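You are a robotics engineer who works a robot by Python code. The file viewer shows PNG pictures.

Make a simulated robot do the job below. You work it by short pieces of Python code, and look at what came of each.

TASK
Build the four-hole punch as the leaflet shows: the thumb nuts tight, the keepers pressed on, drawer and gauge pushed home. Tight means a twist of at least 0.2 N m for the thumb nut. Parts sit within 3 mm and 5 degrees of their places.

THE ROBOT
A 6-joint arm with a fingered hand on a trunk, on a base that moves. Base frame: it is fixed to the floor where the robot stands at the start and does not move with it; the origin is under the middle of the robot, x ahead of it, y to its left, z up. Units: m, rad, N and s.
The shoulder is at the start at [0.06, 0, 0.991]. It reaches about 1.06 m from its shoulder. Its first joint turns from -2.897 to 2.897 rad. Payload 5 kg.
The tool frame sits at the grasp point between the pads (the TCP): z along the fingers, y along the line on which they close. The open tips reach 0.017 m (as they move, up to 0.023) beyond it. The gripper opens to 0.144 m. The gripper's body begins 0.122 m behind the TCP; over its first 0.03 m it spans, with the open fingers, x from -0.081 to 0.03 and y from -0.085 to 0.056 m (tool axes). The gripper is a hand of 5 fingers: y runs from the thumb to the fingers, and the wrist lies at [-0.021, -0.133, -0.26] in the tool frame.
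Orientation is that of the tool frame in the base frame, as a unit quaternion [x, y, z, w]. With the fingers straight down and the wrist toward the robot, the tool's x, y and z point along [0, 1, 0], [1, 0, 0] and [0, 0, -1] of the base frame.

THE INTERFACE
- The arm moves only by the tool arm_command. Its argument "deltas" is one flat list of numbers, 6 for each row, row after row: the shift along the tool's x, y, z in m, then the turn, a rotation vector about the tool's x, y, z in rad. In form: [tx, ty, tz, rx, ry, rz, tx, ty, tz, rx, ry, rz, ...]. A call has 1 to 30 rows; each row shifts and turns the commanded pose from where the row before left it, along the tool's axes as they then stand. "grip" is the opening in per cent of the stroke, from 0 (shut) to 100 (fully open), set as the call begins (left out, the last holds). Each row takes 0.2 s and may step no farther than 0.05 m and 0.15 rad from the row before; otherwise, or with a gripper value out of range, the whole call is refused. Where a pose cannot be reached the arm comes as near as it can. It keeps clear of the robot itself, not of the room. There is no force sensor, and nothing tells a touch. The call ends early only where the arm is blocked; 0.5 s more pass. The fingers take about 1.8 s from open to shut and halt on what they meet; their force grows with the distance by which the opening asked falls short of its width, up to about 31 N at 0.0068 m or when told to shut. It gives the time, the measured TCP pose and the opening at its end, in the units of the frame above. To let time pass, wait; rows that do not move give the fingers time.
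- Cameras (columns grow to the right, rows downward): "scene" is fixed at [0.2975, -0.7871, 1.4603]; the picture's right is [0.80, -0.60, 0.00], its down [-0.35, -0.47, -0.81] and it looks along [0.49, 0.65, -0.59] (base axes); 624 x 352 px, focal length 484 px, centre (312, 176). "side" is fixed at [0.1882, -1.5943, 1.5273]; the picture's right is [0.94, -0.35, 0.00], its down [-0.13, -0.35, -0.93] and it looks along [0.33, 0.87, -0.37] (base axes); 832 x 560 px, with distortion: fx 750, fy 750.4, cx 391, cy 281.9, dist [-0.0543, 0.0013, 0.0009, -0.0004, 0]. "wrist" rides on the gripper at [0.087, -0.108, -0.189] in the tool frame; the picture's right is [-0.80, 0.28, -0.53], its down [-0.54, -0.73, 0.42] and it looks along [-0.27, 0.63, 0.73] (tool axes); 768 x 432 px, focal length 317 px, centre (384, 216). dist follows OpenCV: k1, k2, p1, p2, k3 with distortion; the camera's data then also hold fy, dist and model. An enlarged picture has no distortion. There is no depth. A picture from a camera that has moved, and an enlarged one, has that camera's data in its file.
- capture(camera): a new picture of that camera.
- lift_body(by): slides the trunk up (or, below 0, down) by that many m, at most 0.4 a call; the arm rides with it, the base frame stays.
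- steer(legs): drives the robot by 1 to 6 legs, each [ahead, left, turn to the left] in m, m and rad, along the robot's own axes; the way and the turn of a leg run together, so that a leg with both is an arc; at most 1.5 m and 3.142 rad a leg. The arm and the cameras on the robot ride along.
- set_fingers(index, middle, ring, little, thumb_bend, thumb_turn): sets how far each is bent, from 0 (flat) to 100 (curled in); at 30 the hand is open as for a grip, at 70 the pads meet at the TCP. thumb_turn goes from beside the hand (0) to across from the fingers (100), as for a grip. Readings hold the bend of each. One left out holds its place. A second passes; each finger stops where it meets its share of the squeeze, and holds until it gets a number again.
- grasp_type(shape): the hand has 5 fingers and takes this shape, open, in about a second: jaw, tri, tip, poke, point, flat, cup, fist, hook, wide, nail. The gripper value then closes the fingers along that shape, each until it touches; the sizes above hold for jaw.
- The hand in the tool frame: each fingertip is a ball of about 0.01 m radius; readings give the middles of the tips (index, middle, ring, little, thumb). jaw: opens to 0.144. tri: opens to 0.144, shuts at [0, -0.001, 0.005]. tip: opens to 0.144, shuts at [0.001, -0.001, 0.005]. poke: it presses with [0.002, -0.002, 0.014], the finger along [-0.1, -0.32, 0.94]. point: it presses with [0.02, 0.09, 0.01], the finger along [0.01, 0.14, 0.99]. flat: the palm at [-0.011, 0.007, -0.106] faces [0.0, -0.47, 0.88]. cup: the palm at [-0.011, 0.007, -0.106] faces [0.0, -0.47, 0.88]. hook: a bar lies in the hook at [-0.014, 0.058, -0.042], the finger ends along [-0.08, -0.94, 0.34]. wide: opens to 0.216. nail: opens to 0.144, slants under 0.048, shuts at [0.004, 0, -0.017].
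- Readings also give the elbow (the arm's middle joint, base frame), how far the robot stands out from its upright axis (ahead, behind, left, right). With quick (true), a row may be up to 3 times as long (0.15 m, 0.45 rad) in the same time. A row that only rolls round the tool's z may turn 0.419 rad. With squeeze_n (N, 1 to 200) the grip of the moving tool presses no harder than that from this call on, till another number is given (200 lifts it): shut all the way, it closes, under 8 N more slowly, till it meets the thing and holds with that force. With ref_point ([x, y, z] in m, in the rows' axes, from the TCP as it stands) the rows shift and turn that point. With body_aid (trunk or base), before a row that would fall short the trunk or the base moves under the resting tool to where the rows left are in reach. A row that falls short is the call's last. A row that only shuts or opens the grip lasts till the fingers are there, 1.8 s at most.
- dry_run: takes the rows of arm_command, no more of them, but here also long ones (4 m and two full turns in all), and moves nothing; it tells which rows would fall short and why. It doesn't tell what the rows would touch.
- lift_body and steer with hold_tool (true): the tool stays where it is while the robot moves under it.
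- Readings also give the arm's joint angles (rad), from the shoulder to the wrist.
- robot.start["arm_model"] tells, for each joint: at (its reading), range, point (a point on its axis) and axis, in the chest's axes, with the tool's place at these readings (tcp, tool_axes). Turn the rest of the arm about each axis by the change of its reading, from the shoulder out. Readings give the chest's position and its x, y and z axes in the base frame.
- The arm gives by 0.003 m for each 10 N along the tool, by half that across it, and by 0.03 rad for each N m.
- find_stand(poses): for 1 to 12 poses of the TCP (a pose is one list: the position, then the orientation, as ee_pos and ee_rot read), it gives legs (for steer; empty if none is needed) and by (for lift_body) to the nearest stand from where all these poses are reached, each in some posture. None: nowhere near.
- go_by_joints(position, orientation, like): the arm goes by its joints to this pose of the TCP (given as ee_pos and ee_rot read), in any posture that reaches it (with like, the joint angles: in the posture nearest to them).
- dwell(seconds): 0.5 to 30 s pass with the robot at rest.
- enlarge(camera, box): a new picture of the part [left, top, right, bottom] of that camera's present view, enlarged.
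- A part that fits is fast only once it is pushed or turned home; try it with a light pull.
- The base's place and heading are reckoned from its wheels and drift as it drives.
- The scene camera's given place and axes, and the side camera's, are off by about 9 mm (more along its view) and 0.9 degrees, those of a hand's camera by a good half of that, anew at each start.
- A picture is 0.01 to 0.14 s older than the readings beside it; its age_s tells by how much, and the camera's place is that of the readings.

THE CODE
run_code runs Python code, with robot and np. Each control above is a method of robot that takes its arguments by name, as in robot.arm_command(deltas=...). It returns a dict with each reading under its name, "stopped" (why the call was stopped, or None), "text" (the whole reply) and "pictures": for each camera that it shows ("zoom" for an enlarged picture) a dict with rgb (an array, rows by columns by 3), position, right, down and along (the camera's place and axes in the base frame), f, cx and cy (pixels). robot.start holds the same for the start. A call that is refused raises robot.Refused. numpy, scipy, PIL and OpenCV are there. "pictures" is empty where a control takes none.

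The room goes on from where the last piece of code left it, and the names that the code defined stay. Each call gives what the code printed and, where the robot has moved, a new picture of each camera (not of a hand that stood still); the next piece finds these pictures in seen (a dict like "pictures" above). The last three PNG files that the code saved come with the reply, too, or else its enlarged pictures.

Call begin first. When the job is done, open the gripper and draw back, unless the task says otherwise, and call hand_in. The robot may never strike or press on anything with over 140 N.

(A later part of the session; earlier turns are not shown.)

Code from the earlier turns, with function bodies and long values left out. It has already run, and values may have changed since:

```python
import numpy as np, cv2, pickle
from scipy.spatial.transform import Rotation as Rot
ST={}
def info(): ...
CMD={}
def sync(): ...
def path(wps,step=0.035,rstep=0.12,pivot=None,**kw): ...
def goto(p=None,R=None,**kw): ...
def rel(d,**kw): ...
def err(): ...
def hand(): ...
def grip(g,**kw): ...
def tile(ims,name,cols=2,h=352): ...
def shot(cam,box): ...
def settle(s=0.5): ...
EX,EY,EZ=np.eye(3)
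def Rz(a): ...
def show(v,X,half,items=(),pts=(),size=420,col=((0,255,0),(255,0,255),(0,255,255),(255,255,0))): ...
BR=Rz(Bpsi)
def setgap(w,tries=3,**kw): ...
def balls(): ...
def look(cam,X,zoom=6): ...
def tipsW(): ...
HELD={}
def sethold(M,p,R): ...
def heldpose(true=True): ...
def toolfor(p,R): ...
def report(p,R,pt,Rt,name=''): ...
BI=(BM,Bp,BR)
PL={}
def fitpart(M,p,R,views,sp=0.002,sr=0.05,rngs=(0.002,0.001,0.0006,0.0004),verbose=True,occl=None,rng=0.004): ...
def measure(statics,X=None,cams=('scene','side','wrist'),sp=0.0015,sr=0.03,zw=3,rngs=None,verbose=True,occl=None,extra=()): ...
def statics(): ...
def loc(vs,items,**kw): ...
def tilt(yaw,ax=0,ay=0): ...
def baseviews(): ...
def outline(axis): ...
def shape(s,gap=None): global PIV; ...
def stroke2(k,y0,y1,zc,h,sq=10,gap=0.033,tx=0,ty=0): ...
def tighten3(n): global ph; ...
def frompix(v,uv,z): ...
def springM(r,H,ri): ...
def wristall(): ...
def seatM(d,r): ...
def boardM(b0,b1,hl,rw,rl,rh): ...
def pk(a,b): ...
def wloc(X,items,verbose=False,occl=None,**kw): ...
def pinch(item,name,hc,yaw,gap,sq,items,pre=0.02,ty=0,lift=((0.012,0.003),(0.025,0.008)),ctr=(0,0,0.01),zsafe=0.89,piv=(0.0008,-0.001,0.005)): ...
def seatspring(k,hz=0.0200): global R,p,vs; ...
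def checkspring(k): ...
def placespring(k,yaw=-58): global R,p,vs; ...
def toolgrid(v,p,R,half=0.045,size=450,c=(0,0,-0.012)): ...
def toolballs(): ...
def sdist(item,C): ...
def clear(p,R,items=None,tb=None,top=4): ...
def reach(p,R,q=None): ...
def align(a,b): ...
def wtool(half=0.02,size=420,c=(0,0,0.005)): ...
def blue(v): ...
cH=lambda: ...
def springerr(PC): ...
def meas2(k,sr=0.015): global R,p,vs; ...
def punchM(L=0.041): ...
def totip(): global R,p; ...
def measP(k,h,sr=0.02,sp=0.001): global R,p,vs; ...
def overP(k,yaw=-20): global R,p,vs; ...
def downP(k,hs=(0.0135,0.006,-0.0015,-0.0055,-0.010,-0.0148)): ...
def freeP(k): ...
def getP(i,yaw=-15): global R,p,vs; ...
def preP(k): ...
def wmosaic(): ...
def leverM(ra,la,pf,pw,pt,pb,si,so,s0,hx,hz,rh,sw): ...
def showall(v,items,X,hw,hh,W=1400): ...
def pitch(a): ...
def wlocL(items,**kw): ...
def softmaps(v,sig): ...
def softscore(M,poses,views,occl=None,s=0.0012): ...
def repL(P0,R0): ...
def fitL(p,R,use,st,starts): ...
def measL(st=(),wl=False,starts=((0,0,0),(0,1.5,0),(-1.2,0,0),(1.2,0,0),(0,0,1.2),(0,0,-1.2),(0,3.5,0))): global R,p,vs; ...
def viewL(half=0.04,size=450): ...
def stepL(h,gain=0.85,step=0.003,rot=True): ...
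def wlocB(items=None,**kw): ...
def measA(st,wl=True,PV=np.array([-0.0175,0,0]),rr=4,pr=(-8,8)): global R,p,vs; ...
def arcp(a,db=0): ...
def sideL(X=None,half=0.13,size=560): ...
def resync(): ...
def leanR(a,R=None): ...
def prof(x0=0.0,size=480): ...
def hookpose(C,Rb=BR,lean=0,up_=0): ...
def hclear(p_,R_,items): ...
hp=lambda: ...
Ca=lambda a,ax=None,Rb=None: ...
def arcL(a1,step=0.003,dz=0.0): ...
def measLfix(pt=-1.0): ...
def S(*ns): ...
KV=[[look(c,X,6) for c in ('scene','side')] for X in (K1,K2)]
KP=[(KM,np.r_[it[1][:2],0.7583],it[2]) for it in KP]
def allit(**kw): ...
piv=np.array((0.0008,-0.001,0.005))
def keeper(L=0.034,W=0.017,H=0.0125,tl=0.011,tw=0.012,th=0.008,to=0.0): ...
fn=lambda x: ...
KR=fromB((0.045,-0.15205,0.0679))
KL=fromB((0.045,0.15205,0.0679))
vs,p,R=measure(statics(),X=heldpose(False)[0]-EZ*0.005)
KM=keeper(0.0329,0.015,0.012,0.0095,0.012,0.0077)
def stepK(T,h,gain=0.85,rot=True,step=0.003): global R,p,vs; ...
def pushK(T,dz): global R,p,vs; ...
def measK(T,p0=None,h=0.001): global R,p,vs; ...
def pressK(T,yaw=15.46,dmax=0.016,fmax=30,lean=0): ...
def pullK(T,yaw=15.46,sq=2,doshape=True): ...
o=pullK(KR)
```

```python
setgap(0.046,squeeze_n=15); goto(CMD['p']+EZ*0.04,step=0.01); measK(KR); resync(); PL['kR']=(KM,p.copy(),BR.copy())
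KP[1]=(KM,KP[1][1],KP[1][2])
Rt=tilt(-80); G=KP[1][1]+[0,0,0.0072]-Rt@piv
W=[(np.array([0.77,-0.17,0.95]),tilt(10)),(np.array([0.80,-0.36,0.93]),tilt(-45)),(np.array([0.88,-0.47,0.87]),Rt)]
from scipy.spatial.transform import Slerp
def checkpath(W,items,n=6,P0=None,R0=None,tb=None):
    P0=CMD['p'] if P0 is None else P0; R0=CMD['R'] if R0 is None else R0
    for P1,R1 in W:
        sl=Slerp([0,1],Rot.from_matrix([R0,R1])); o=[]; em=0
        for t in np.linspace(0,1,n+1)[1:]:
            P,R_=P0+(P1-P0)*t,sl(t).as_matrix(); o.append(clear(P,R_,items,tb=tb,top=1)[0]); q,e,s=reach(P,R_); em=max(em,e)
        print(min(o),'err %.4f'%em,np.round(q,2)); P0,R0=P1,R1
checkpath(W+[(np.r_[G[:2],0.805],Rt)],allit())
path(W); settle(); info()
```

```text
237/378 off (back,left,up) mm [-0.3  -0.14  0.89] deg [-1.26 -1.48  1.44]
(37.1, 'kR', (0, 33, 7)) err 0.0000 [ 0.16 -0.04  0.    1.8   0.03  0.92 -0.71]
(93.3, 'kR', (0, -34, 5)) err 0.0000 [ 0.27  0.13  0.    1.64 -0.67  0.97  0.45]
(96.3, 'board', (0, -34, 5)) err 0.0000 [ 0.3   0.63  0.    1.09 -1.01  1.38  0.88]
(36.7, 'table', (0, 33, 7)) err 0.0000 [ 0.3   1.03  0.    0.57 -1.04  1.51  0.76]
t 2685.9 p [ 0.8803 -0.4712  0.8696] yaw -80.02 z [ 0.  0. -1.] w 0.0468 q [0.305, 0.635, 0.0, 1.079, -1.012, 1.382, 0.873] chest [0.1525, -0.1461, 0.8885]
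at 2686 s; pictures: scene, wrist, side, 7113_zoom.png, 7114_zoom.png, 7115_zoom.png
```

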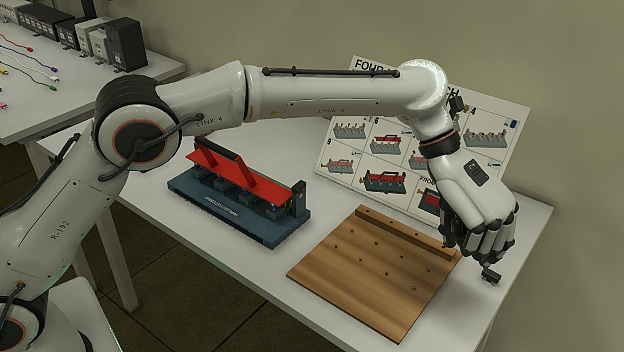

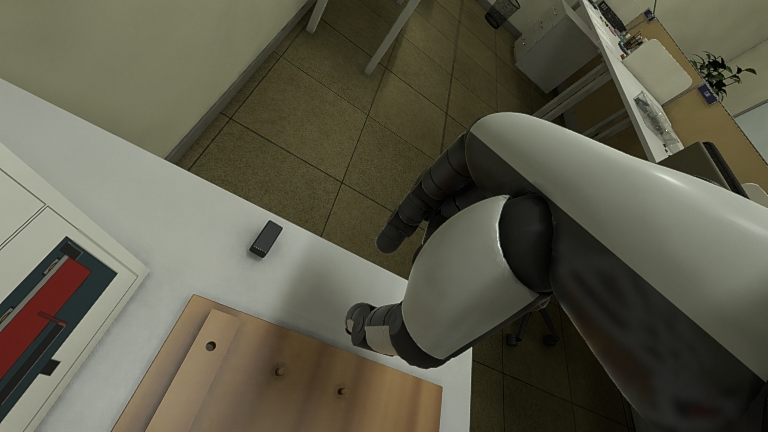

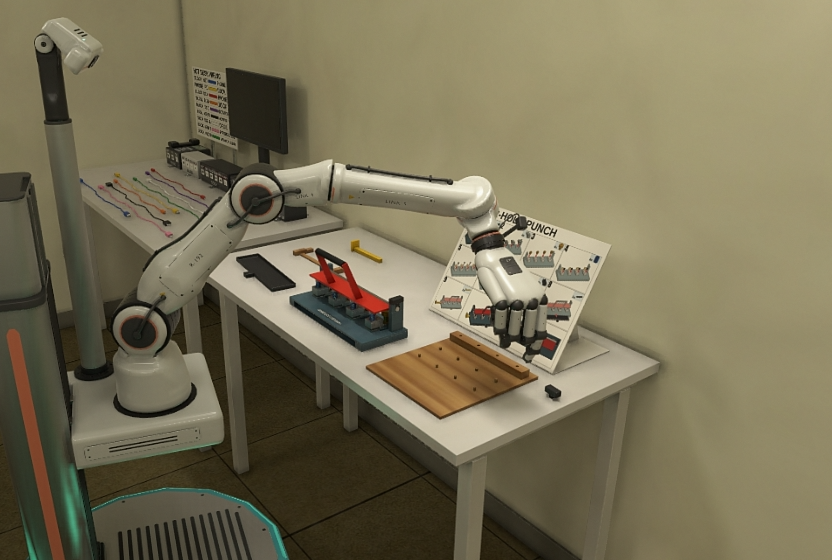

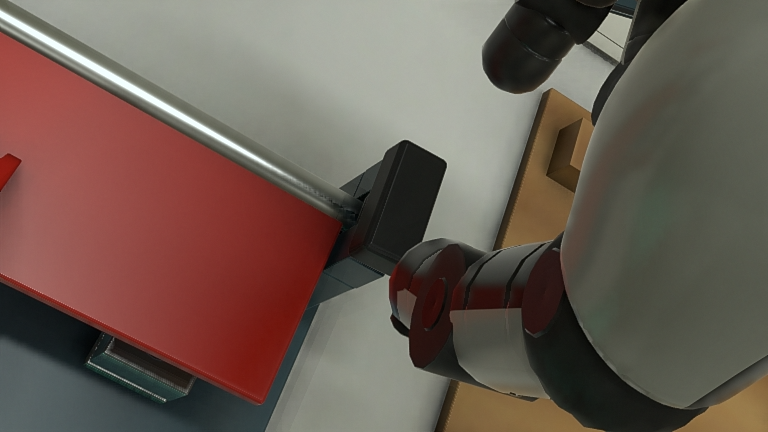

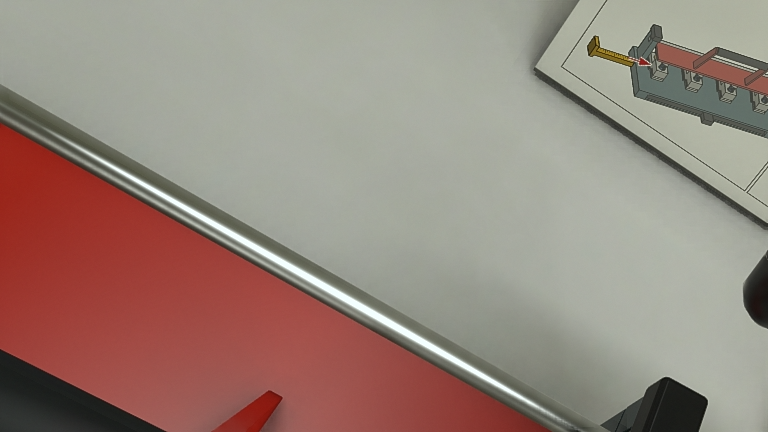

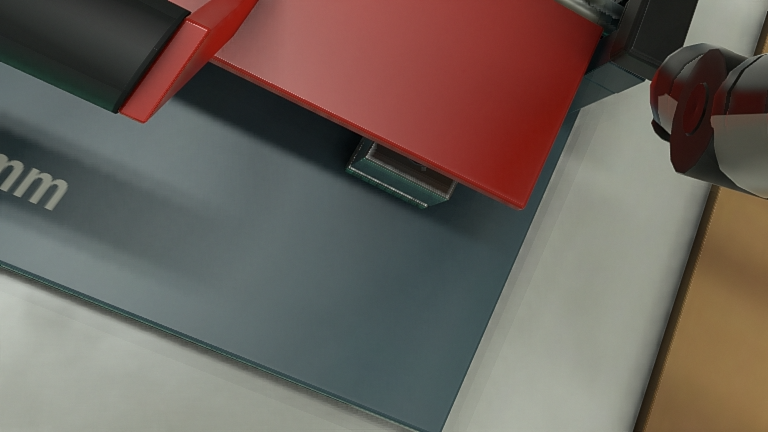

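```python
goto(np.r_[G[:2],0.805],Rt,step=0.02); settle()
vv=[look('wrist',KP[1][1],4)]+KV[1]
p,R=fitpart(KM,KP[1][1],KP[1][2],vv,sp=0.0015,sr=0.02); print((p-KP[1][1])*1000,np.degrees(Rot.from_matrix(R@KP[1][2].T).as_rotvec()))
w=wloc(G,[KP[1]],verbose=True,sp=0.002); print(((ST['tp']-G)*1000).round(1))
tile([show(w[0],KP[1][1],0.04,[KP[1]],size=500)],'a.png',1,500)
```

```text
fit 232/391
[ 1.2427  0.7754 -0.9599] [0.7255 0.7587 1.1431]
 loc d [-1.75  0.26  0.64] [0.   0.   0.01] 99/104
[-2.  -0.9 36.2]
at 2689 s; pictures: scene, wrist, side, a.png
```

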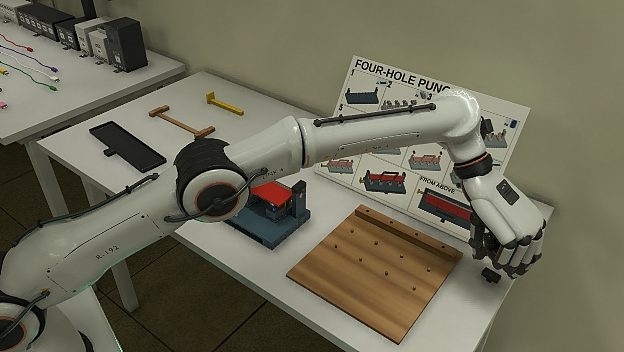

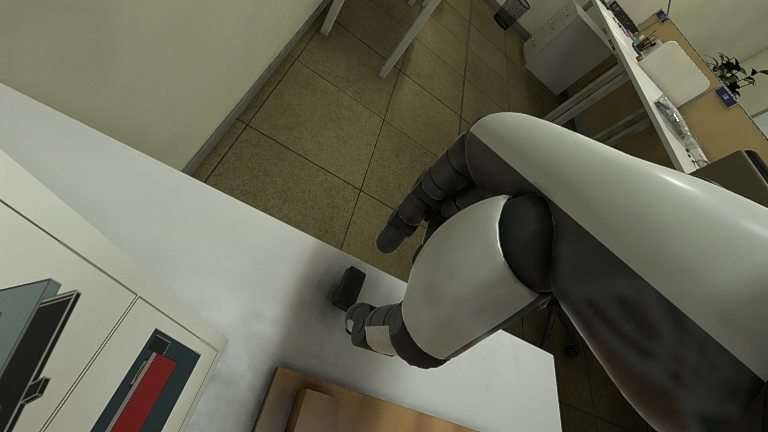

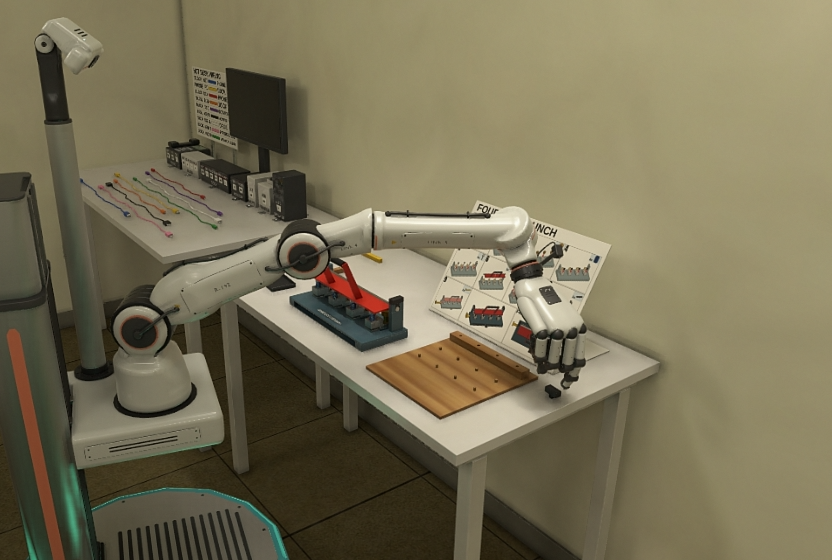

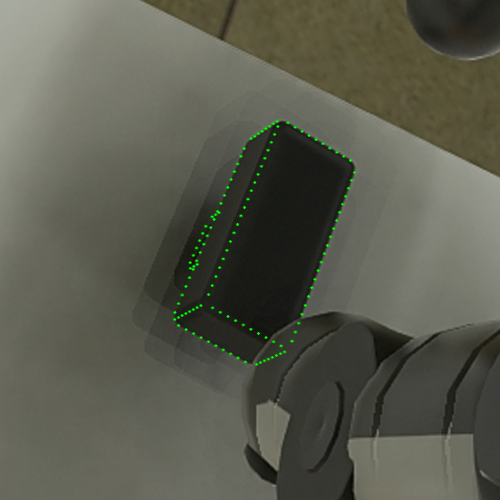

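```python
K2i=(KM,KP[1][1]+[0.0013,0.0,0],KP[1][2]); sync()
vs,p,R=pinch(K2i,'k2',0.0070,-80,0.046,10,[K2i],zsafe=0.805,ctr=(0,0,0.004),lift=((0.012,0.003),(0.018,0.006))) if False else (None,None,None)
M,P,RP=K2i; Rt=tilt(-80); G=P+[0,0,0.0070]-Rt@piv
goto(G+[0,0,0.02],step=0.005); wloc(G,[K2i],verbose=True,sp=0.0012); d=G-ST['tp']; print('corr',(d*1000).round(1)); d[:2]*=0.7; rel(d+[0,0,0.001],step=0.005)
for k in range(3):
    w=wloc(G,[K2i],verbose=True,sp=0.0012); d=G-ST['tp']; print('at',(-d*1000).round(1))
    if np.abs(d).max()<0.0009 or k==2: break
    rel(d*0.75)
hand()
tile([show(v,P+EZ*0.005,0.04,[K2i],size=450) for v in (w[0],look('scene',P,6),look('side',P,6))],'a.png',3,450)
```

```text
loc d [-1.06 -0.21  0.66] [-0. -0.  0.] 107/118
corr [  0.2   0.9 -23. ]
 loc d [-0.23  0.5   2.58] [-0.   -0.01  0.01] 105/141
at [-0.9  0.5  2.1]
 loc d [ 0.35 -0.07  2.32] [-0.01 -0.01  0.01] 108/140
at [ 0.1  0.1 -0.2]
w 0.0468 bend [57.0, 93.0, 95.0, 96.0, 57.0, 100.0] idx [-0.0001, 0.0332, 0.0068] mid [-0.0133, -0.0062, -0.067] th [-0.0004, -0.0342, 0.0045]
at 2693 s; pictures: scene, wrist, side, a.png
```

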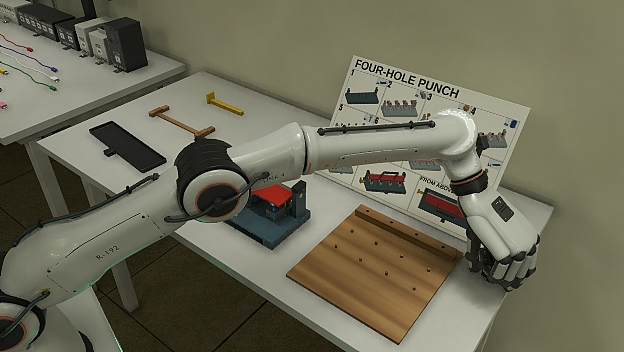

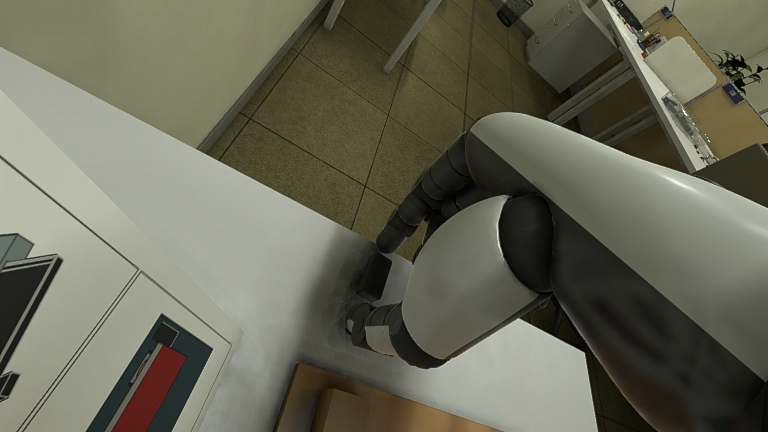

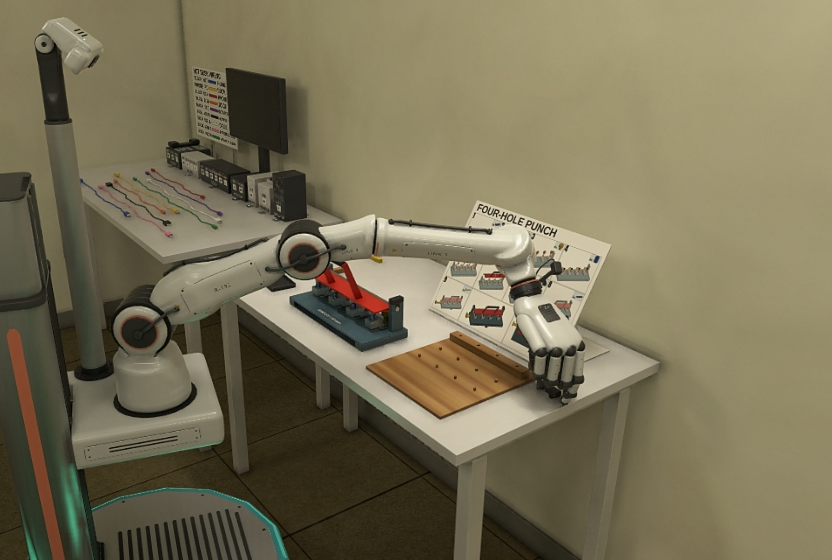

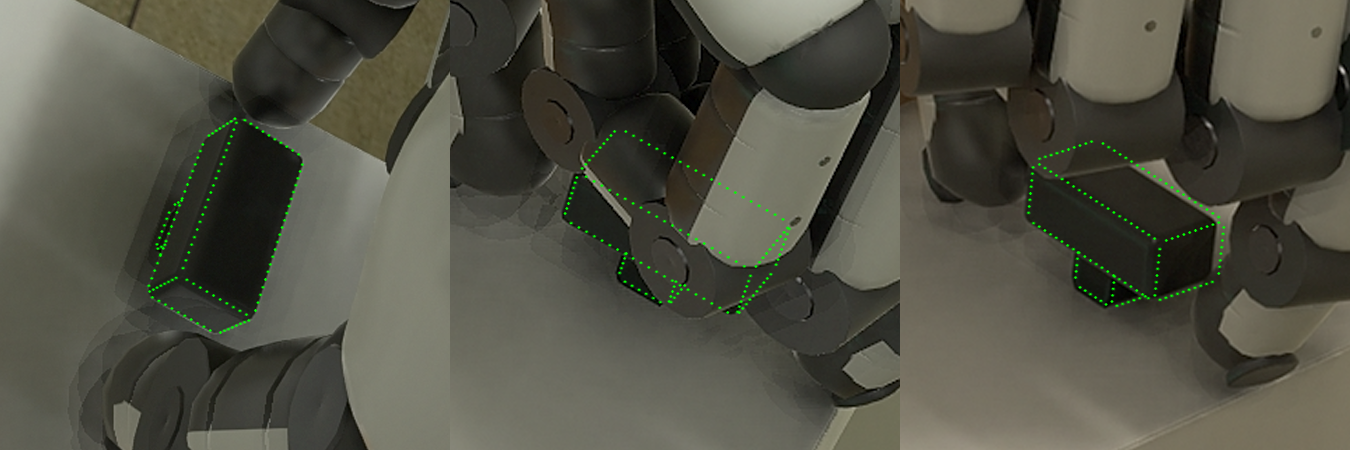

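```python
print(tipsW()[[0,4]], ST['p']-G)
rel([0,0,0.0015]); settle(); print(tipsW()[[0,4]])
w=wloc(G,[K2i],verbose=True,sp=0.0008)
grip(0,squeeze_n=12); settle(); hand(); ST.update(tp=ST['p'].copy(),tR=ST['R'].copy()); sethold(*K2i)
rel([0,0,0.010],step=0.003); settle(); hand()
ST.update(tp=ST['p'].copy(),tR=ST['R'].copy()); p,R=heldpose()
vs=[look('wrist',p,4),look('side',p,6),look('scene',p,6)]
p,R=fitpart(KM,p,R,vs[:2],sp=0.0012,sr=0.05); sethold(KM,p,R); print(HELD['p']*1000,R[:,2])
tile([show(v,p+EZ*0.005,0.04,[(KM,p,R)],size=450) for v in vs],'a.png',3,450)
```

```text
[[ 0.9673 -0.5216  0.7606]
 [ 0.9553 -0.4553  0.7629]] [-0.0002  0.0007 -0.0029]
[[ 0.9667 -0.5224  0.7635]
 [ 0.9547 -0.4561  0.7658]]
 loc d [0.28 0.39 1.6 ] [ 0.   -0.01  0.01] 97/132
w 0.0314 bend [62.0, 98.0, 99.0, 100.0, 61.0, 100.0] idx [0.0009, 0.0241, 0.005] mid [-0.0121, -0.0046, -0.0771] th [-0.0007, -0.0244, 0.0045]
w 0.0315 bend [62.0, 100.0, 100.0, 100.0, 61.0, 100.0] idx [0.0002, 0.024, 0.0053] mid [-0.012, -0.0027, -0.0849] th [-0.0007, -0.0244, 0.0045]
 fit 134/206
[ 1.4053  0.0773 11.913 ] [0.0585 0.0064 0.9983]
at 2699 s; pictures: scene, wrist, side, a.png
```

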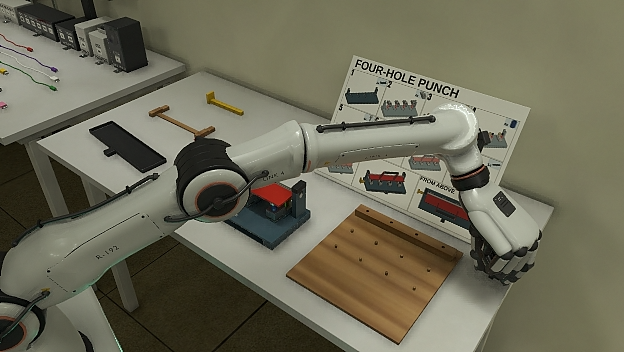

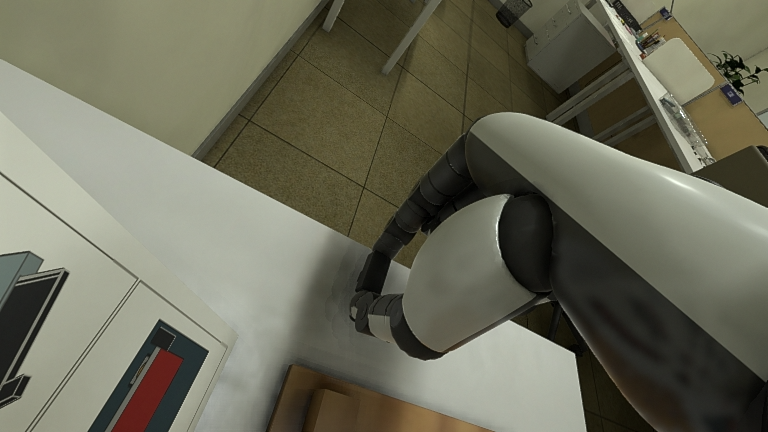

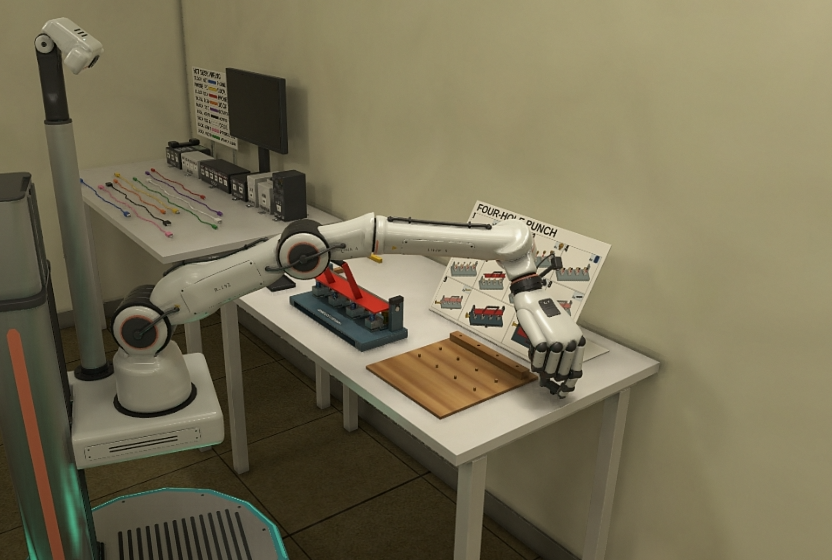

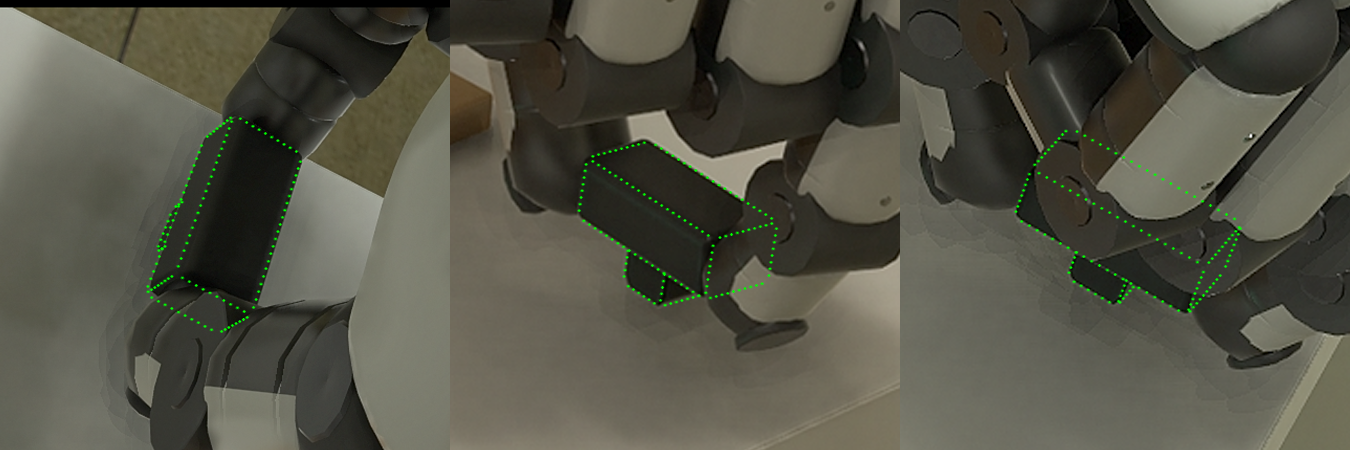

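```python
sync()
Rt=tilt(15.46); Pt=KL+[0,0,0.028]-Rt@HELD['p']
W=[(np.array([0.945,-0.48,0.81]),tilt(-80)),(np.array([0.87,-0.44,0.88]),tilt(-70)),(np.array([0.80,-0.28,0.94]),tilt(-25)),(np.array([0.78,-0.1,0.98]),tilt(10)),(np.r_[Pt[:2]+BR[:2,0]*0.02,0.98],Rt),(Pt,Rt)]
checkpath(W,allit())
path(W[:5],step=0.025,rstep=0.08); settle(); hand()
if ST['r']['gripper_width']>0.026:
    path(W[5:],step=0.015); settle()
    vs,p,R=measure(statics(),X=heldpose(False)[0]-EZ*0.005); 
    if (R[:,0]@BR[:,0])<0: R=R@Rz(np.pi); sethold(KM,p,R)
    report(p,R,KL,BR); resync()
    tile([show(v,p-EZ*0.008,0.035,[(KM,p,R),BI],size=450) for v in vs],'a.png',3,450)
```

```text
(18.0, 'table', (0, 24, 5)) err 0.0000 [ 0.29  0.93  0.    0.74 -1.02  1.44  0.83]
(42.0, 'board', (-1, -24, 4)) err 0.0000 [ 0.29  0.51  0.    1.25 -0.93  1.23  0.81]
(114.6, 'board', (0, 24, 5)) err 0.0000 [ 0.21  0.05  0.    1.71 -0.43  0.88  0.1 ]
(97.6, 'kR', (-1, -24, 4)) err 0.0000 [-0.   -0.03  0.    1.71 -0.12  0.97 -0.49]
(73.8, 'lever', (-1, -33, -6)) err 0.0000 [-0.61 -0.02  0.    1.7  -0.54  1.01  0.18]
(23.9, 'base', (0, 24, 5)) err 0.0000 [-0.63 -0.04  0.    1.96 -0.55  0.75  0.39]
w 0.0314 bend [62.0, 100.0, 100.0, 100.0, 61.0, 100.0] idx [0.0002, 0.024, 0.0053] mid [-0.012, -0.0027, -0.0849] th [0.0002, -0.0246, 0.0036]
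 loc d [0.21 0.68 0.3 ] [ 0.05 -0.07  0.04] 788/934
 fit 195/258
 off (back,left,up) mm [-0.56  0.89 28.09] deg [-4.14  0.44 -0.03]
at 2710 s; pictures: scene, wrist, side, a.png
```

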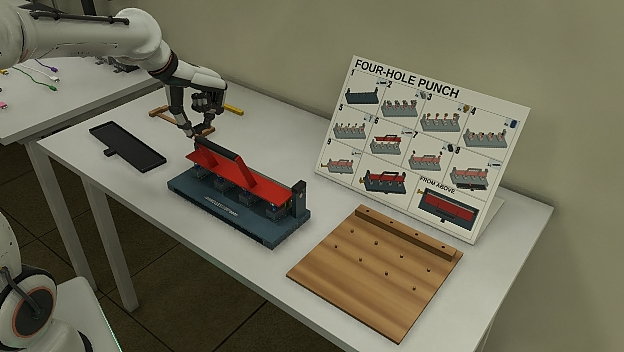

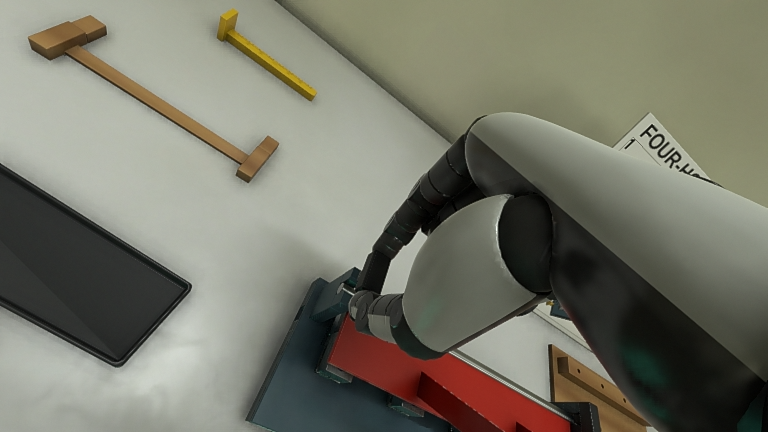

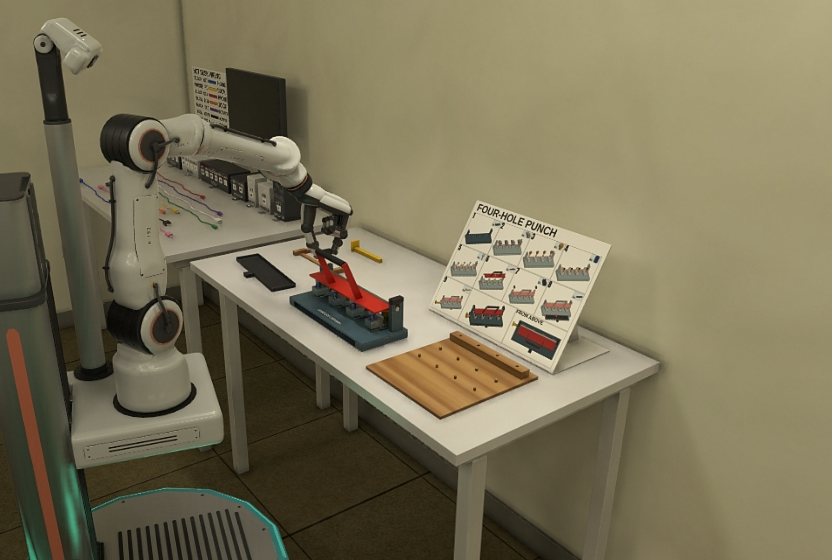

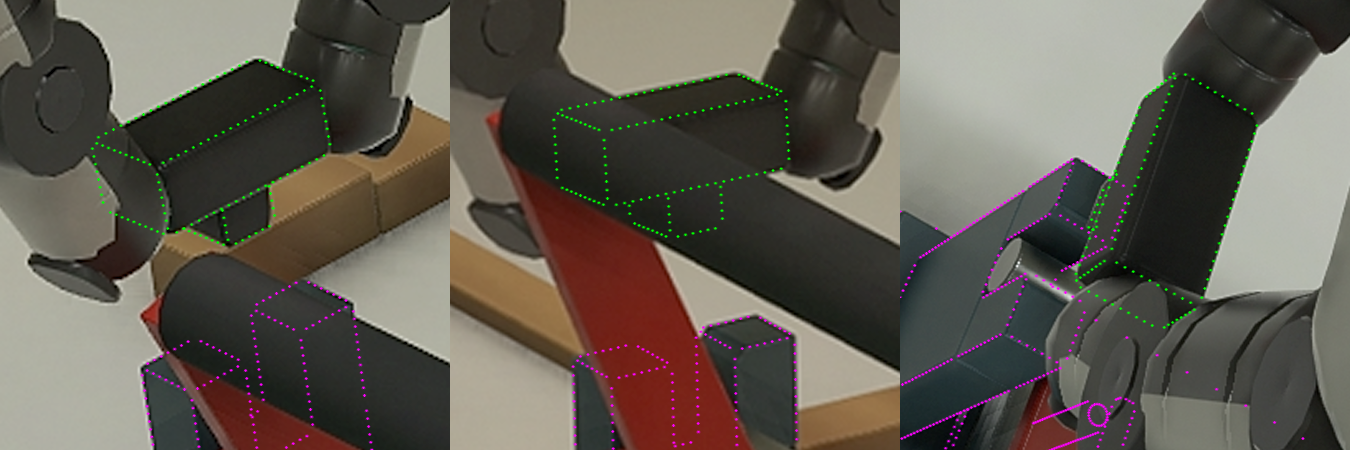

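```python
Pt,Rt=toolfor(KL,BR); print(clear(Pt,Rt,dict(lever=PL['lever']),tb=[b for b in toolballs() if b[0][2]<-0.03],top=1))
e,a=stepK(KL,0.014)
e,a=stepK(KL,0.008,rot=np.abs(a).max()>1.5)
if np.abs(e[:2]).max()<1.2 and ST['score'][0]>0.5*ST['score'][1]: e,a=stepK(KL,0.004,rot=False,step=0.002)
tile([show(v,p,0.03,[(KM,p,R)],size=450) for v in vs],'a.png',3,450)
```

```text
[(41.4, 'lever', (-60, -65, -140))]
146/225 w 0.0314 off (back,left,up) mm [ 0.39  0.2  15.56] deg [ 0.5   0.96 -1.16]
128/199 w 0.0314 off (back,left,up) mm [0.28 0.59 9.4 ] deg [ 0.34  0.87 -0.84]
127/195 w 0.0314 off (back,left,up) mm [-0.07 -0.17  4.52] deg [ 0.66  0.61 -1.02]
at 2715 s; pictures: scene, wrist, side, a.png
```

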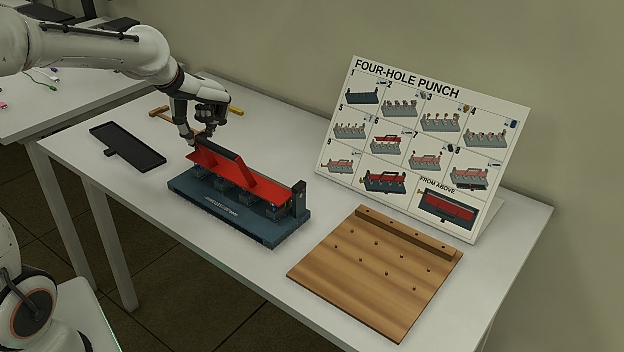

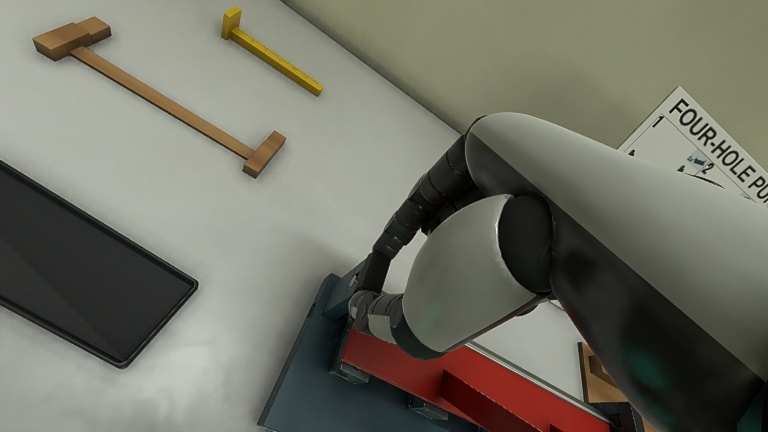

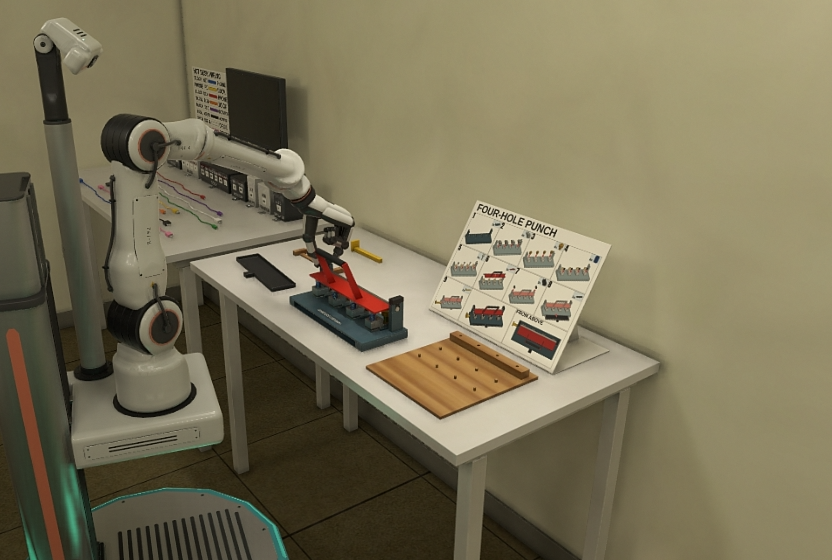

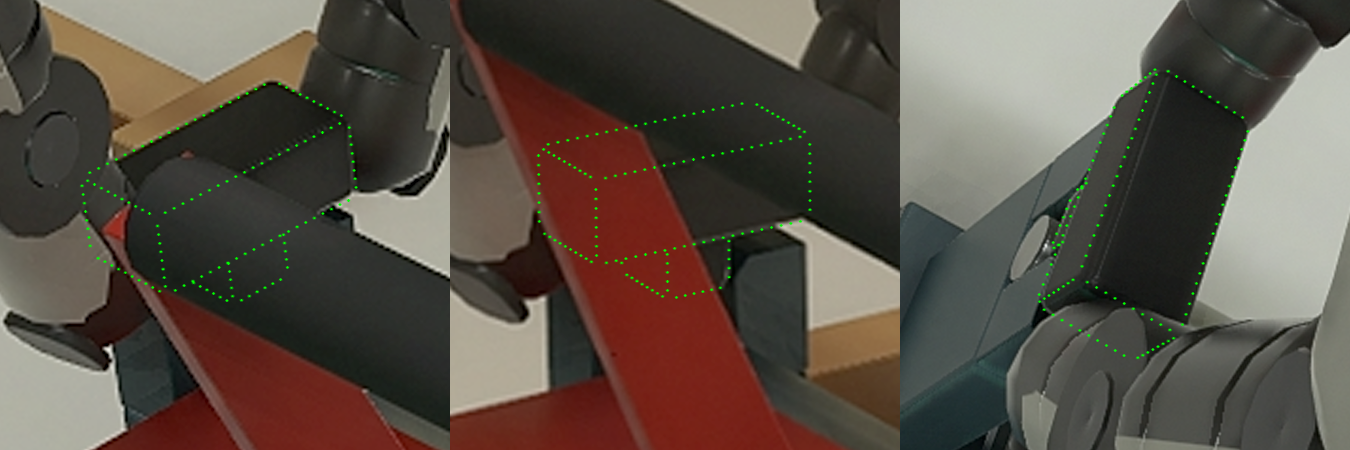

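```python
last=e[2]
for k in range(4):
    e,a=pushK(KL,0.002)
    if np.abs(e[:2]).max()>1.5 or ST['score'][0]<0.4*ST['score'][1] or (last-e[2]<0.7 and k>0) or e[2]<0.5: break
    last=e[2]
tile([show(v,p,0.03,[(KM,p,R)],size=450) for v in vs]+[show(v,p,0.03,[],size=450) for v in vs],'a.png',3,450)
```

```text
125/194 w 0.0314 off (back,left,up) mm [ 0.48 -0.63  2.66] deg [ 1.23  0.5  -1.55]
  held [ 2.5 -0.2 11.2] lag [1.3 0.6 0.7]
w 0.0314 bend [62.0, 100.0, 100.0, 100.0, 61.0, 100.0] idx [0.0002, 0.024, 0.0053] mid [-0.012, -0.0027, -0.0849] th [0.0002, -0.0246, 0.0036]
109/185 w 0.0311 off (back,left,up) mm [-0.24 -0.48  1.25] deg [-1.03  0.56 -0.23]
  held [ 2.5 -0.7 10.4] lag [0.3 0.  0.1]
w 0.0311 bend [63.0, 100.0, 100.0, 100.0, 61.0, 100.0] idx [0.0009, 0.0225, 0.0049] mid [-0.012, -0.0027, -0.0849] th [0.0009, -0.0232, 0.0023]
108/191 w 0.0311 off (back,left,up) mm [ 0.21 -0.25  0.61] deg [-0.9   0.69 -1.72]
  held [ 2.6 -0.4 10.3] lag [ 0.8 -1.4  1. ]
w 0.0311 bend [63.0, 100.0, 100.0, 100.0, 61.0, 100.0] idx [0.0009, 0.0225, 0.0049] mid [-0.012, -0.0027, -0.0849] th [0.0009, -0.0236, 0.0028]
at 2718 s; pictures: scene, wrist, side, a.png
```

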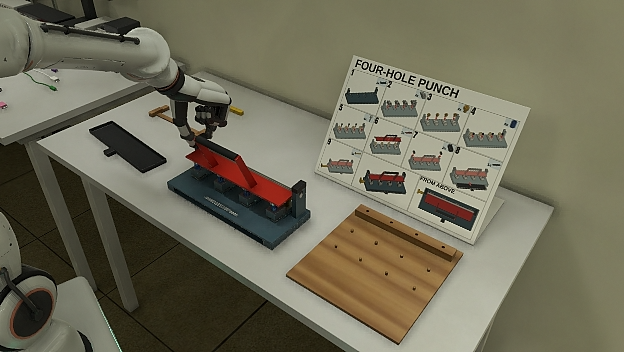

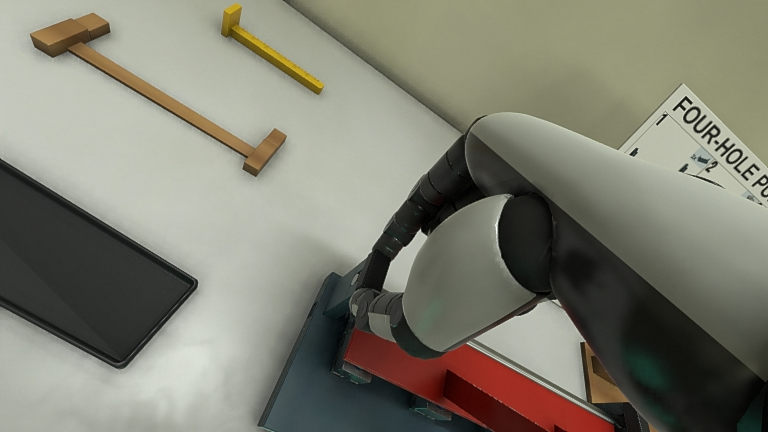

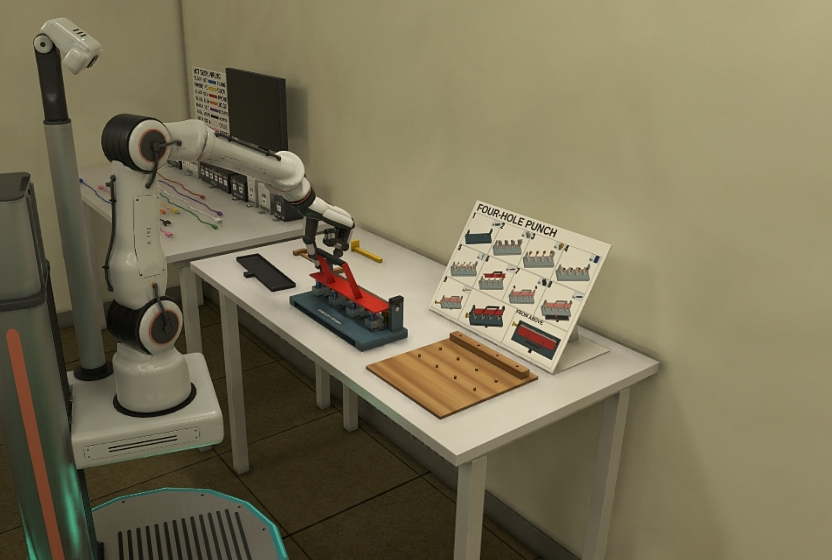

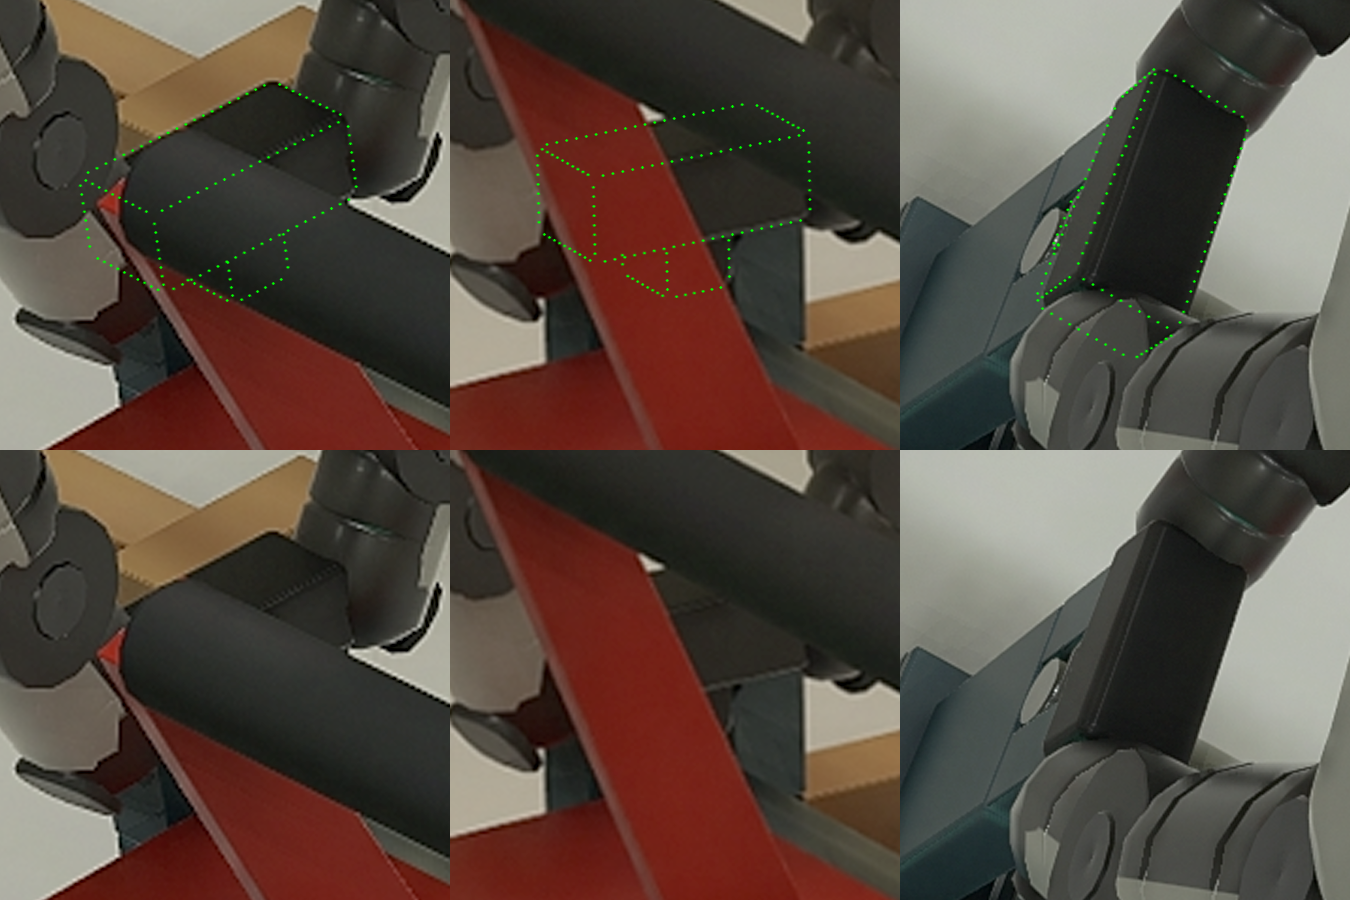

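```python
setgap(0.046); goto(CMD['p']+EZ*0.045,step=0.01); measK(KL); resync(); PL['kL']=(KM,KL+EZ*0.0007,BR.copy())
goto(CMD['p']+EZ*0.04,15.46); shape('poke'); settle()
o=pressK(KL)
measK(KL); resync()
o2=[show(v,p,0.025,[],size=450) for v in vs]
tile(o+o2,'a.png',3,450)
```

```text
155/270 off (back,left,up) mm [0.07 0.18 0.52] deg [-0.53 -1.81 -1.36]
corr [ 0.8 -0.3 -4.1]
0 lag [-0.9  1.9 -0.2] tip-top [-0.2  1.5 12.4] 71.0
1 lag [-0.8  2.   1.6] tip-top [ 0.4  1.  12.5] 71.0
2 lag [-1.   2.   3.5] tip-top [ 0.2  0.6 11.8] 71.0
3 lag [-0.3  0.2  6.9] tip-top [ 2.3 -2.  13.6] 71.0
4 lag [2.4 0.3 7.6] tip-top [ 1.8 -1.2 13.5] 72.0
5 lag [2.2 1.3 8.1] tip-top [ 0.5 -0.2 11.7] 71.0
6 lag [1.8 1.1 9.6] tip-top [ 0.  -0.2 11.2] 71.0
164/275 off (back,left,up) mm [-0.05 -0.1   0.73] deg [-0.67  0.33 -0.05]
at 2743 s; pictures: scene, wrist, side, a.png
```

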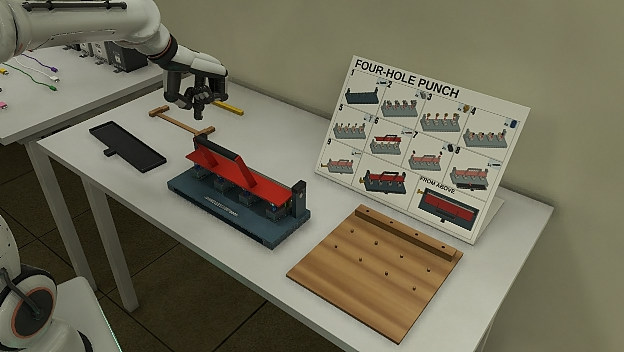

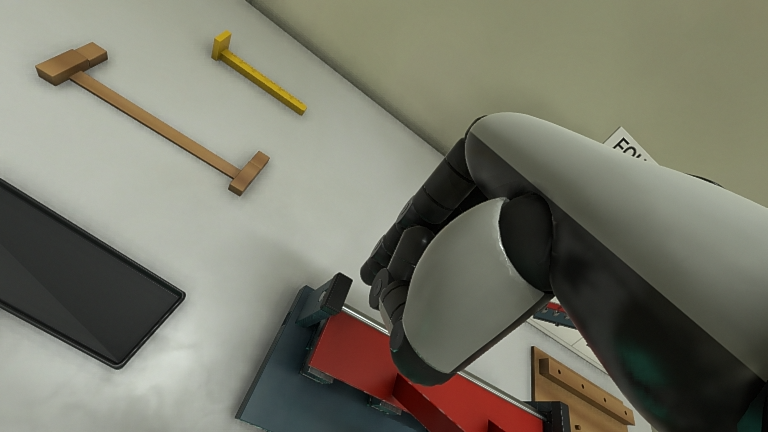

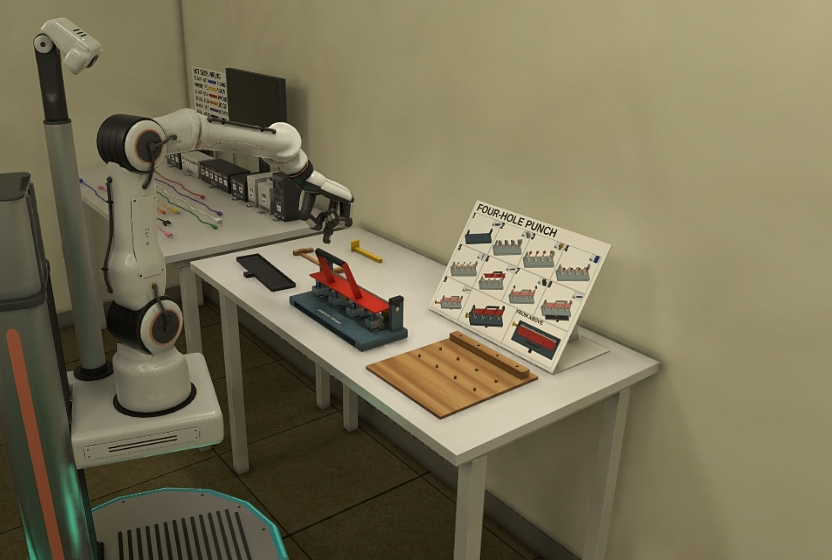

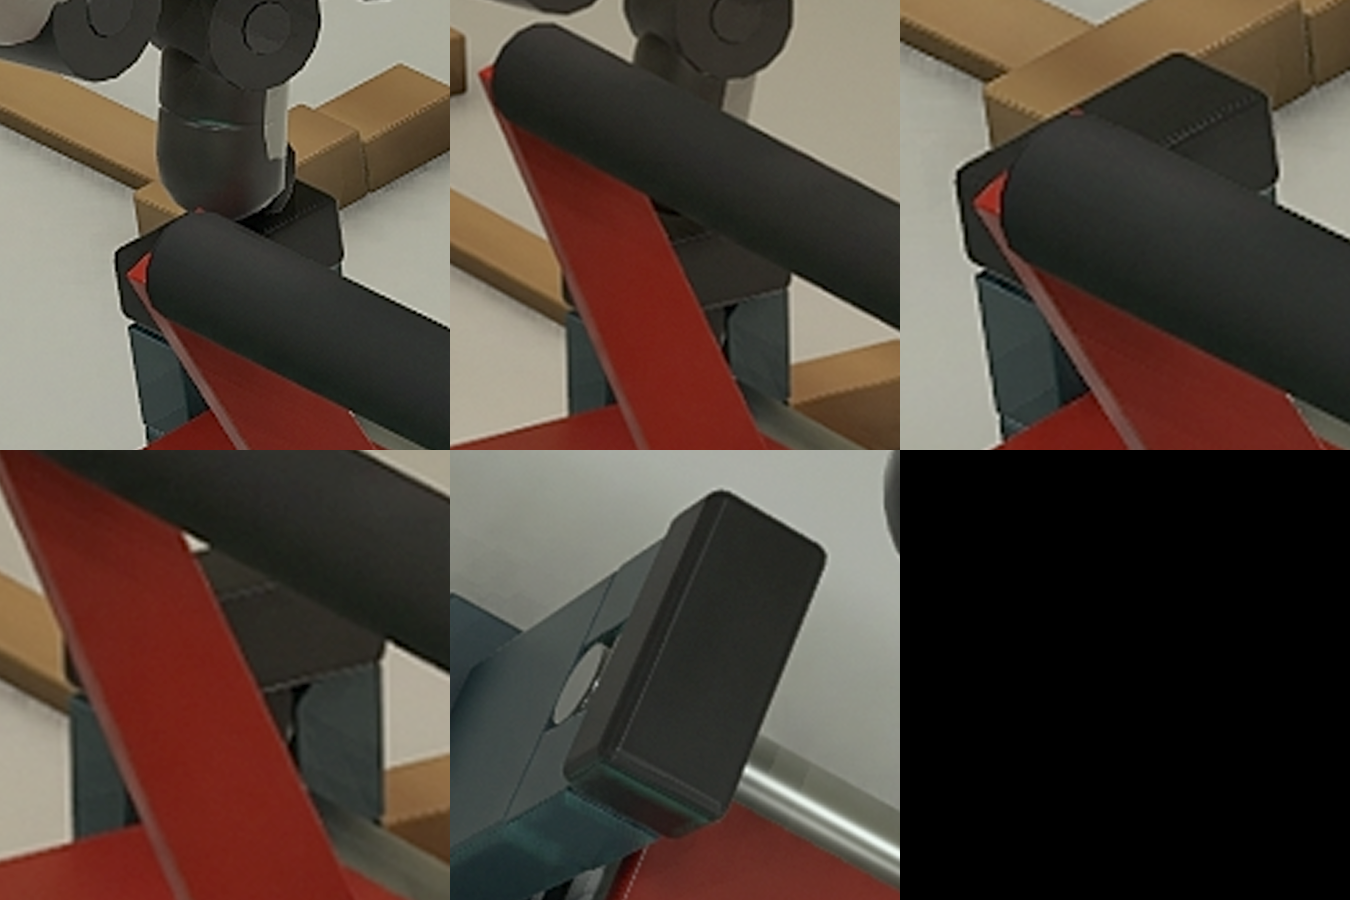

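```python
o=pullK(KL,sq=2.5)
v=look('wrist',KL,4); o.append(show(v,KL,0.03,[(KM,KL+EZ*0.0007,BR)],size=450))
setgap(0.046,squeeze_n=15); goto(CMD['p']+EZ*0.045,step=0.01); measK(KL); resync()
tile(o,'a.png',3,450)
```

```text
at [ 0.5  0.6 -0.3]
w 0.0272 bend [61.0, 96.0, 98.0, 99.0, 62.0, 100.0] idx [-0.0002, 0.0237, 0.0057] mid [-0.0119, -0.0054, -0.0729] th [0.0004, -0.0287, 0.0055]
lag [ 0.9 -0.3 -2.8]
w 0.0258 bend [61.0, 96.0, 98.0, 99.0, 62.0, 100.0] idx [-0.0002, 0.0237, 0.0057] mid [-0.0119, -0.0054, -0.0729] th [0.0004, -0.0287, 0.0055]
158/275 off (back,left,up) mm [-0.    0.15  0.53] deg [-0.49 -1.59 -1.54]
at 2759 s; pictures: scene, wrist, side, a.png
```

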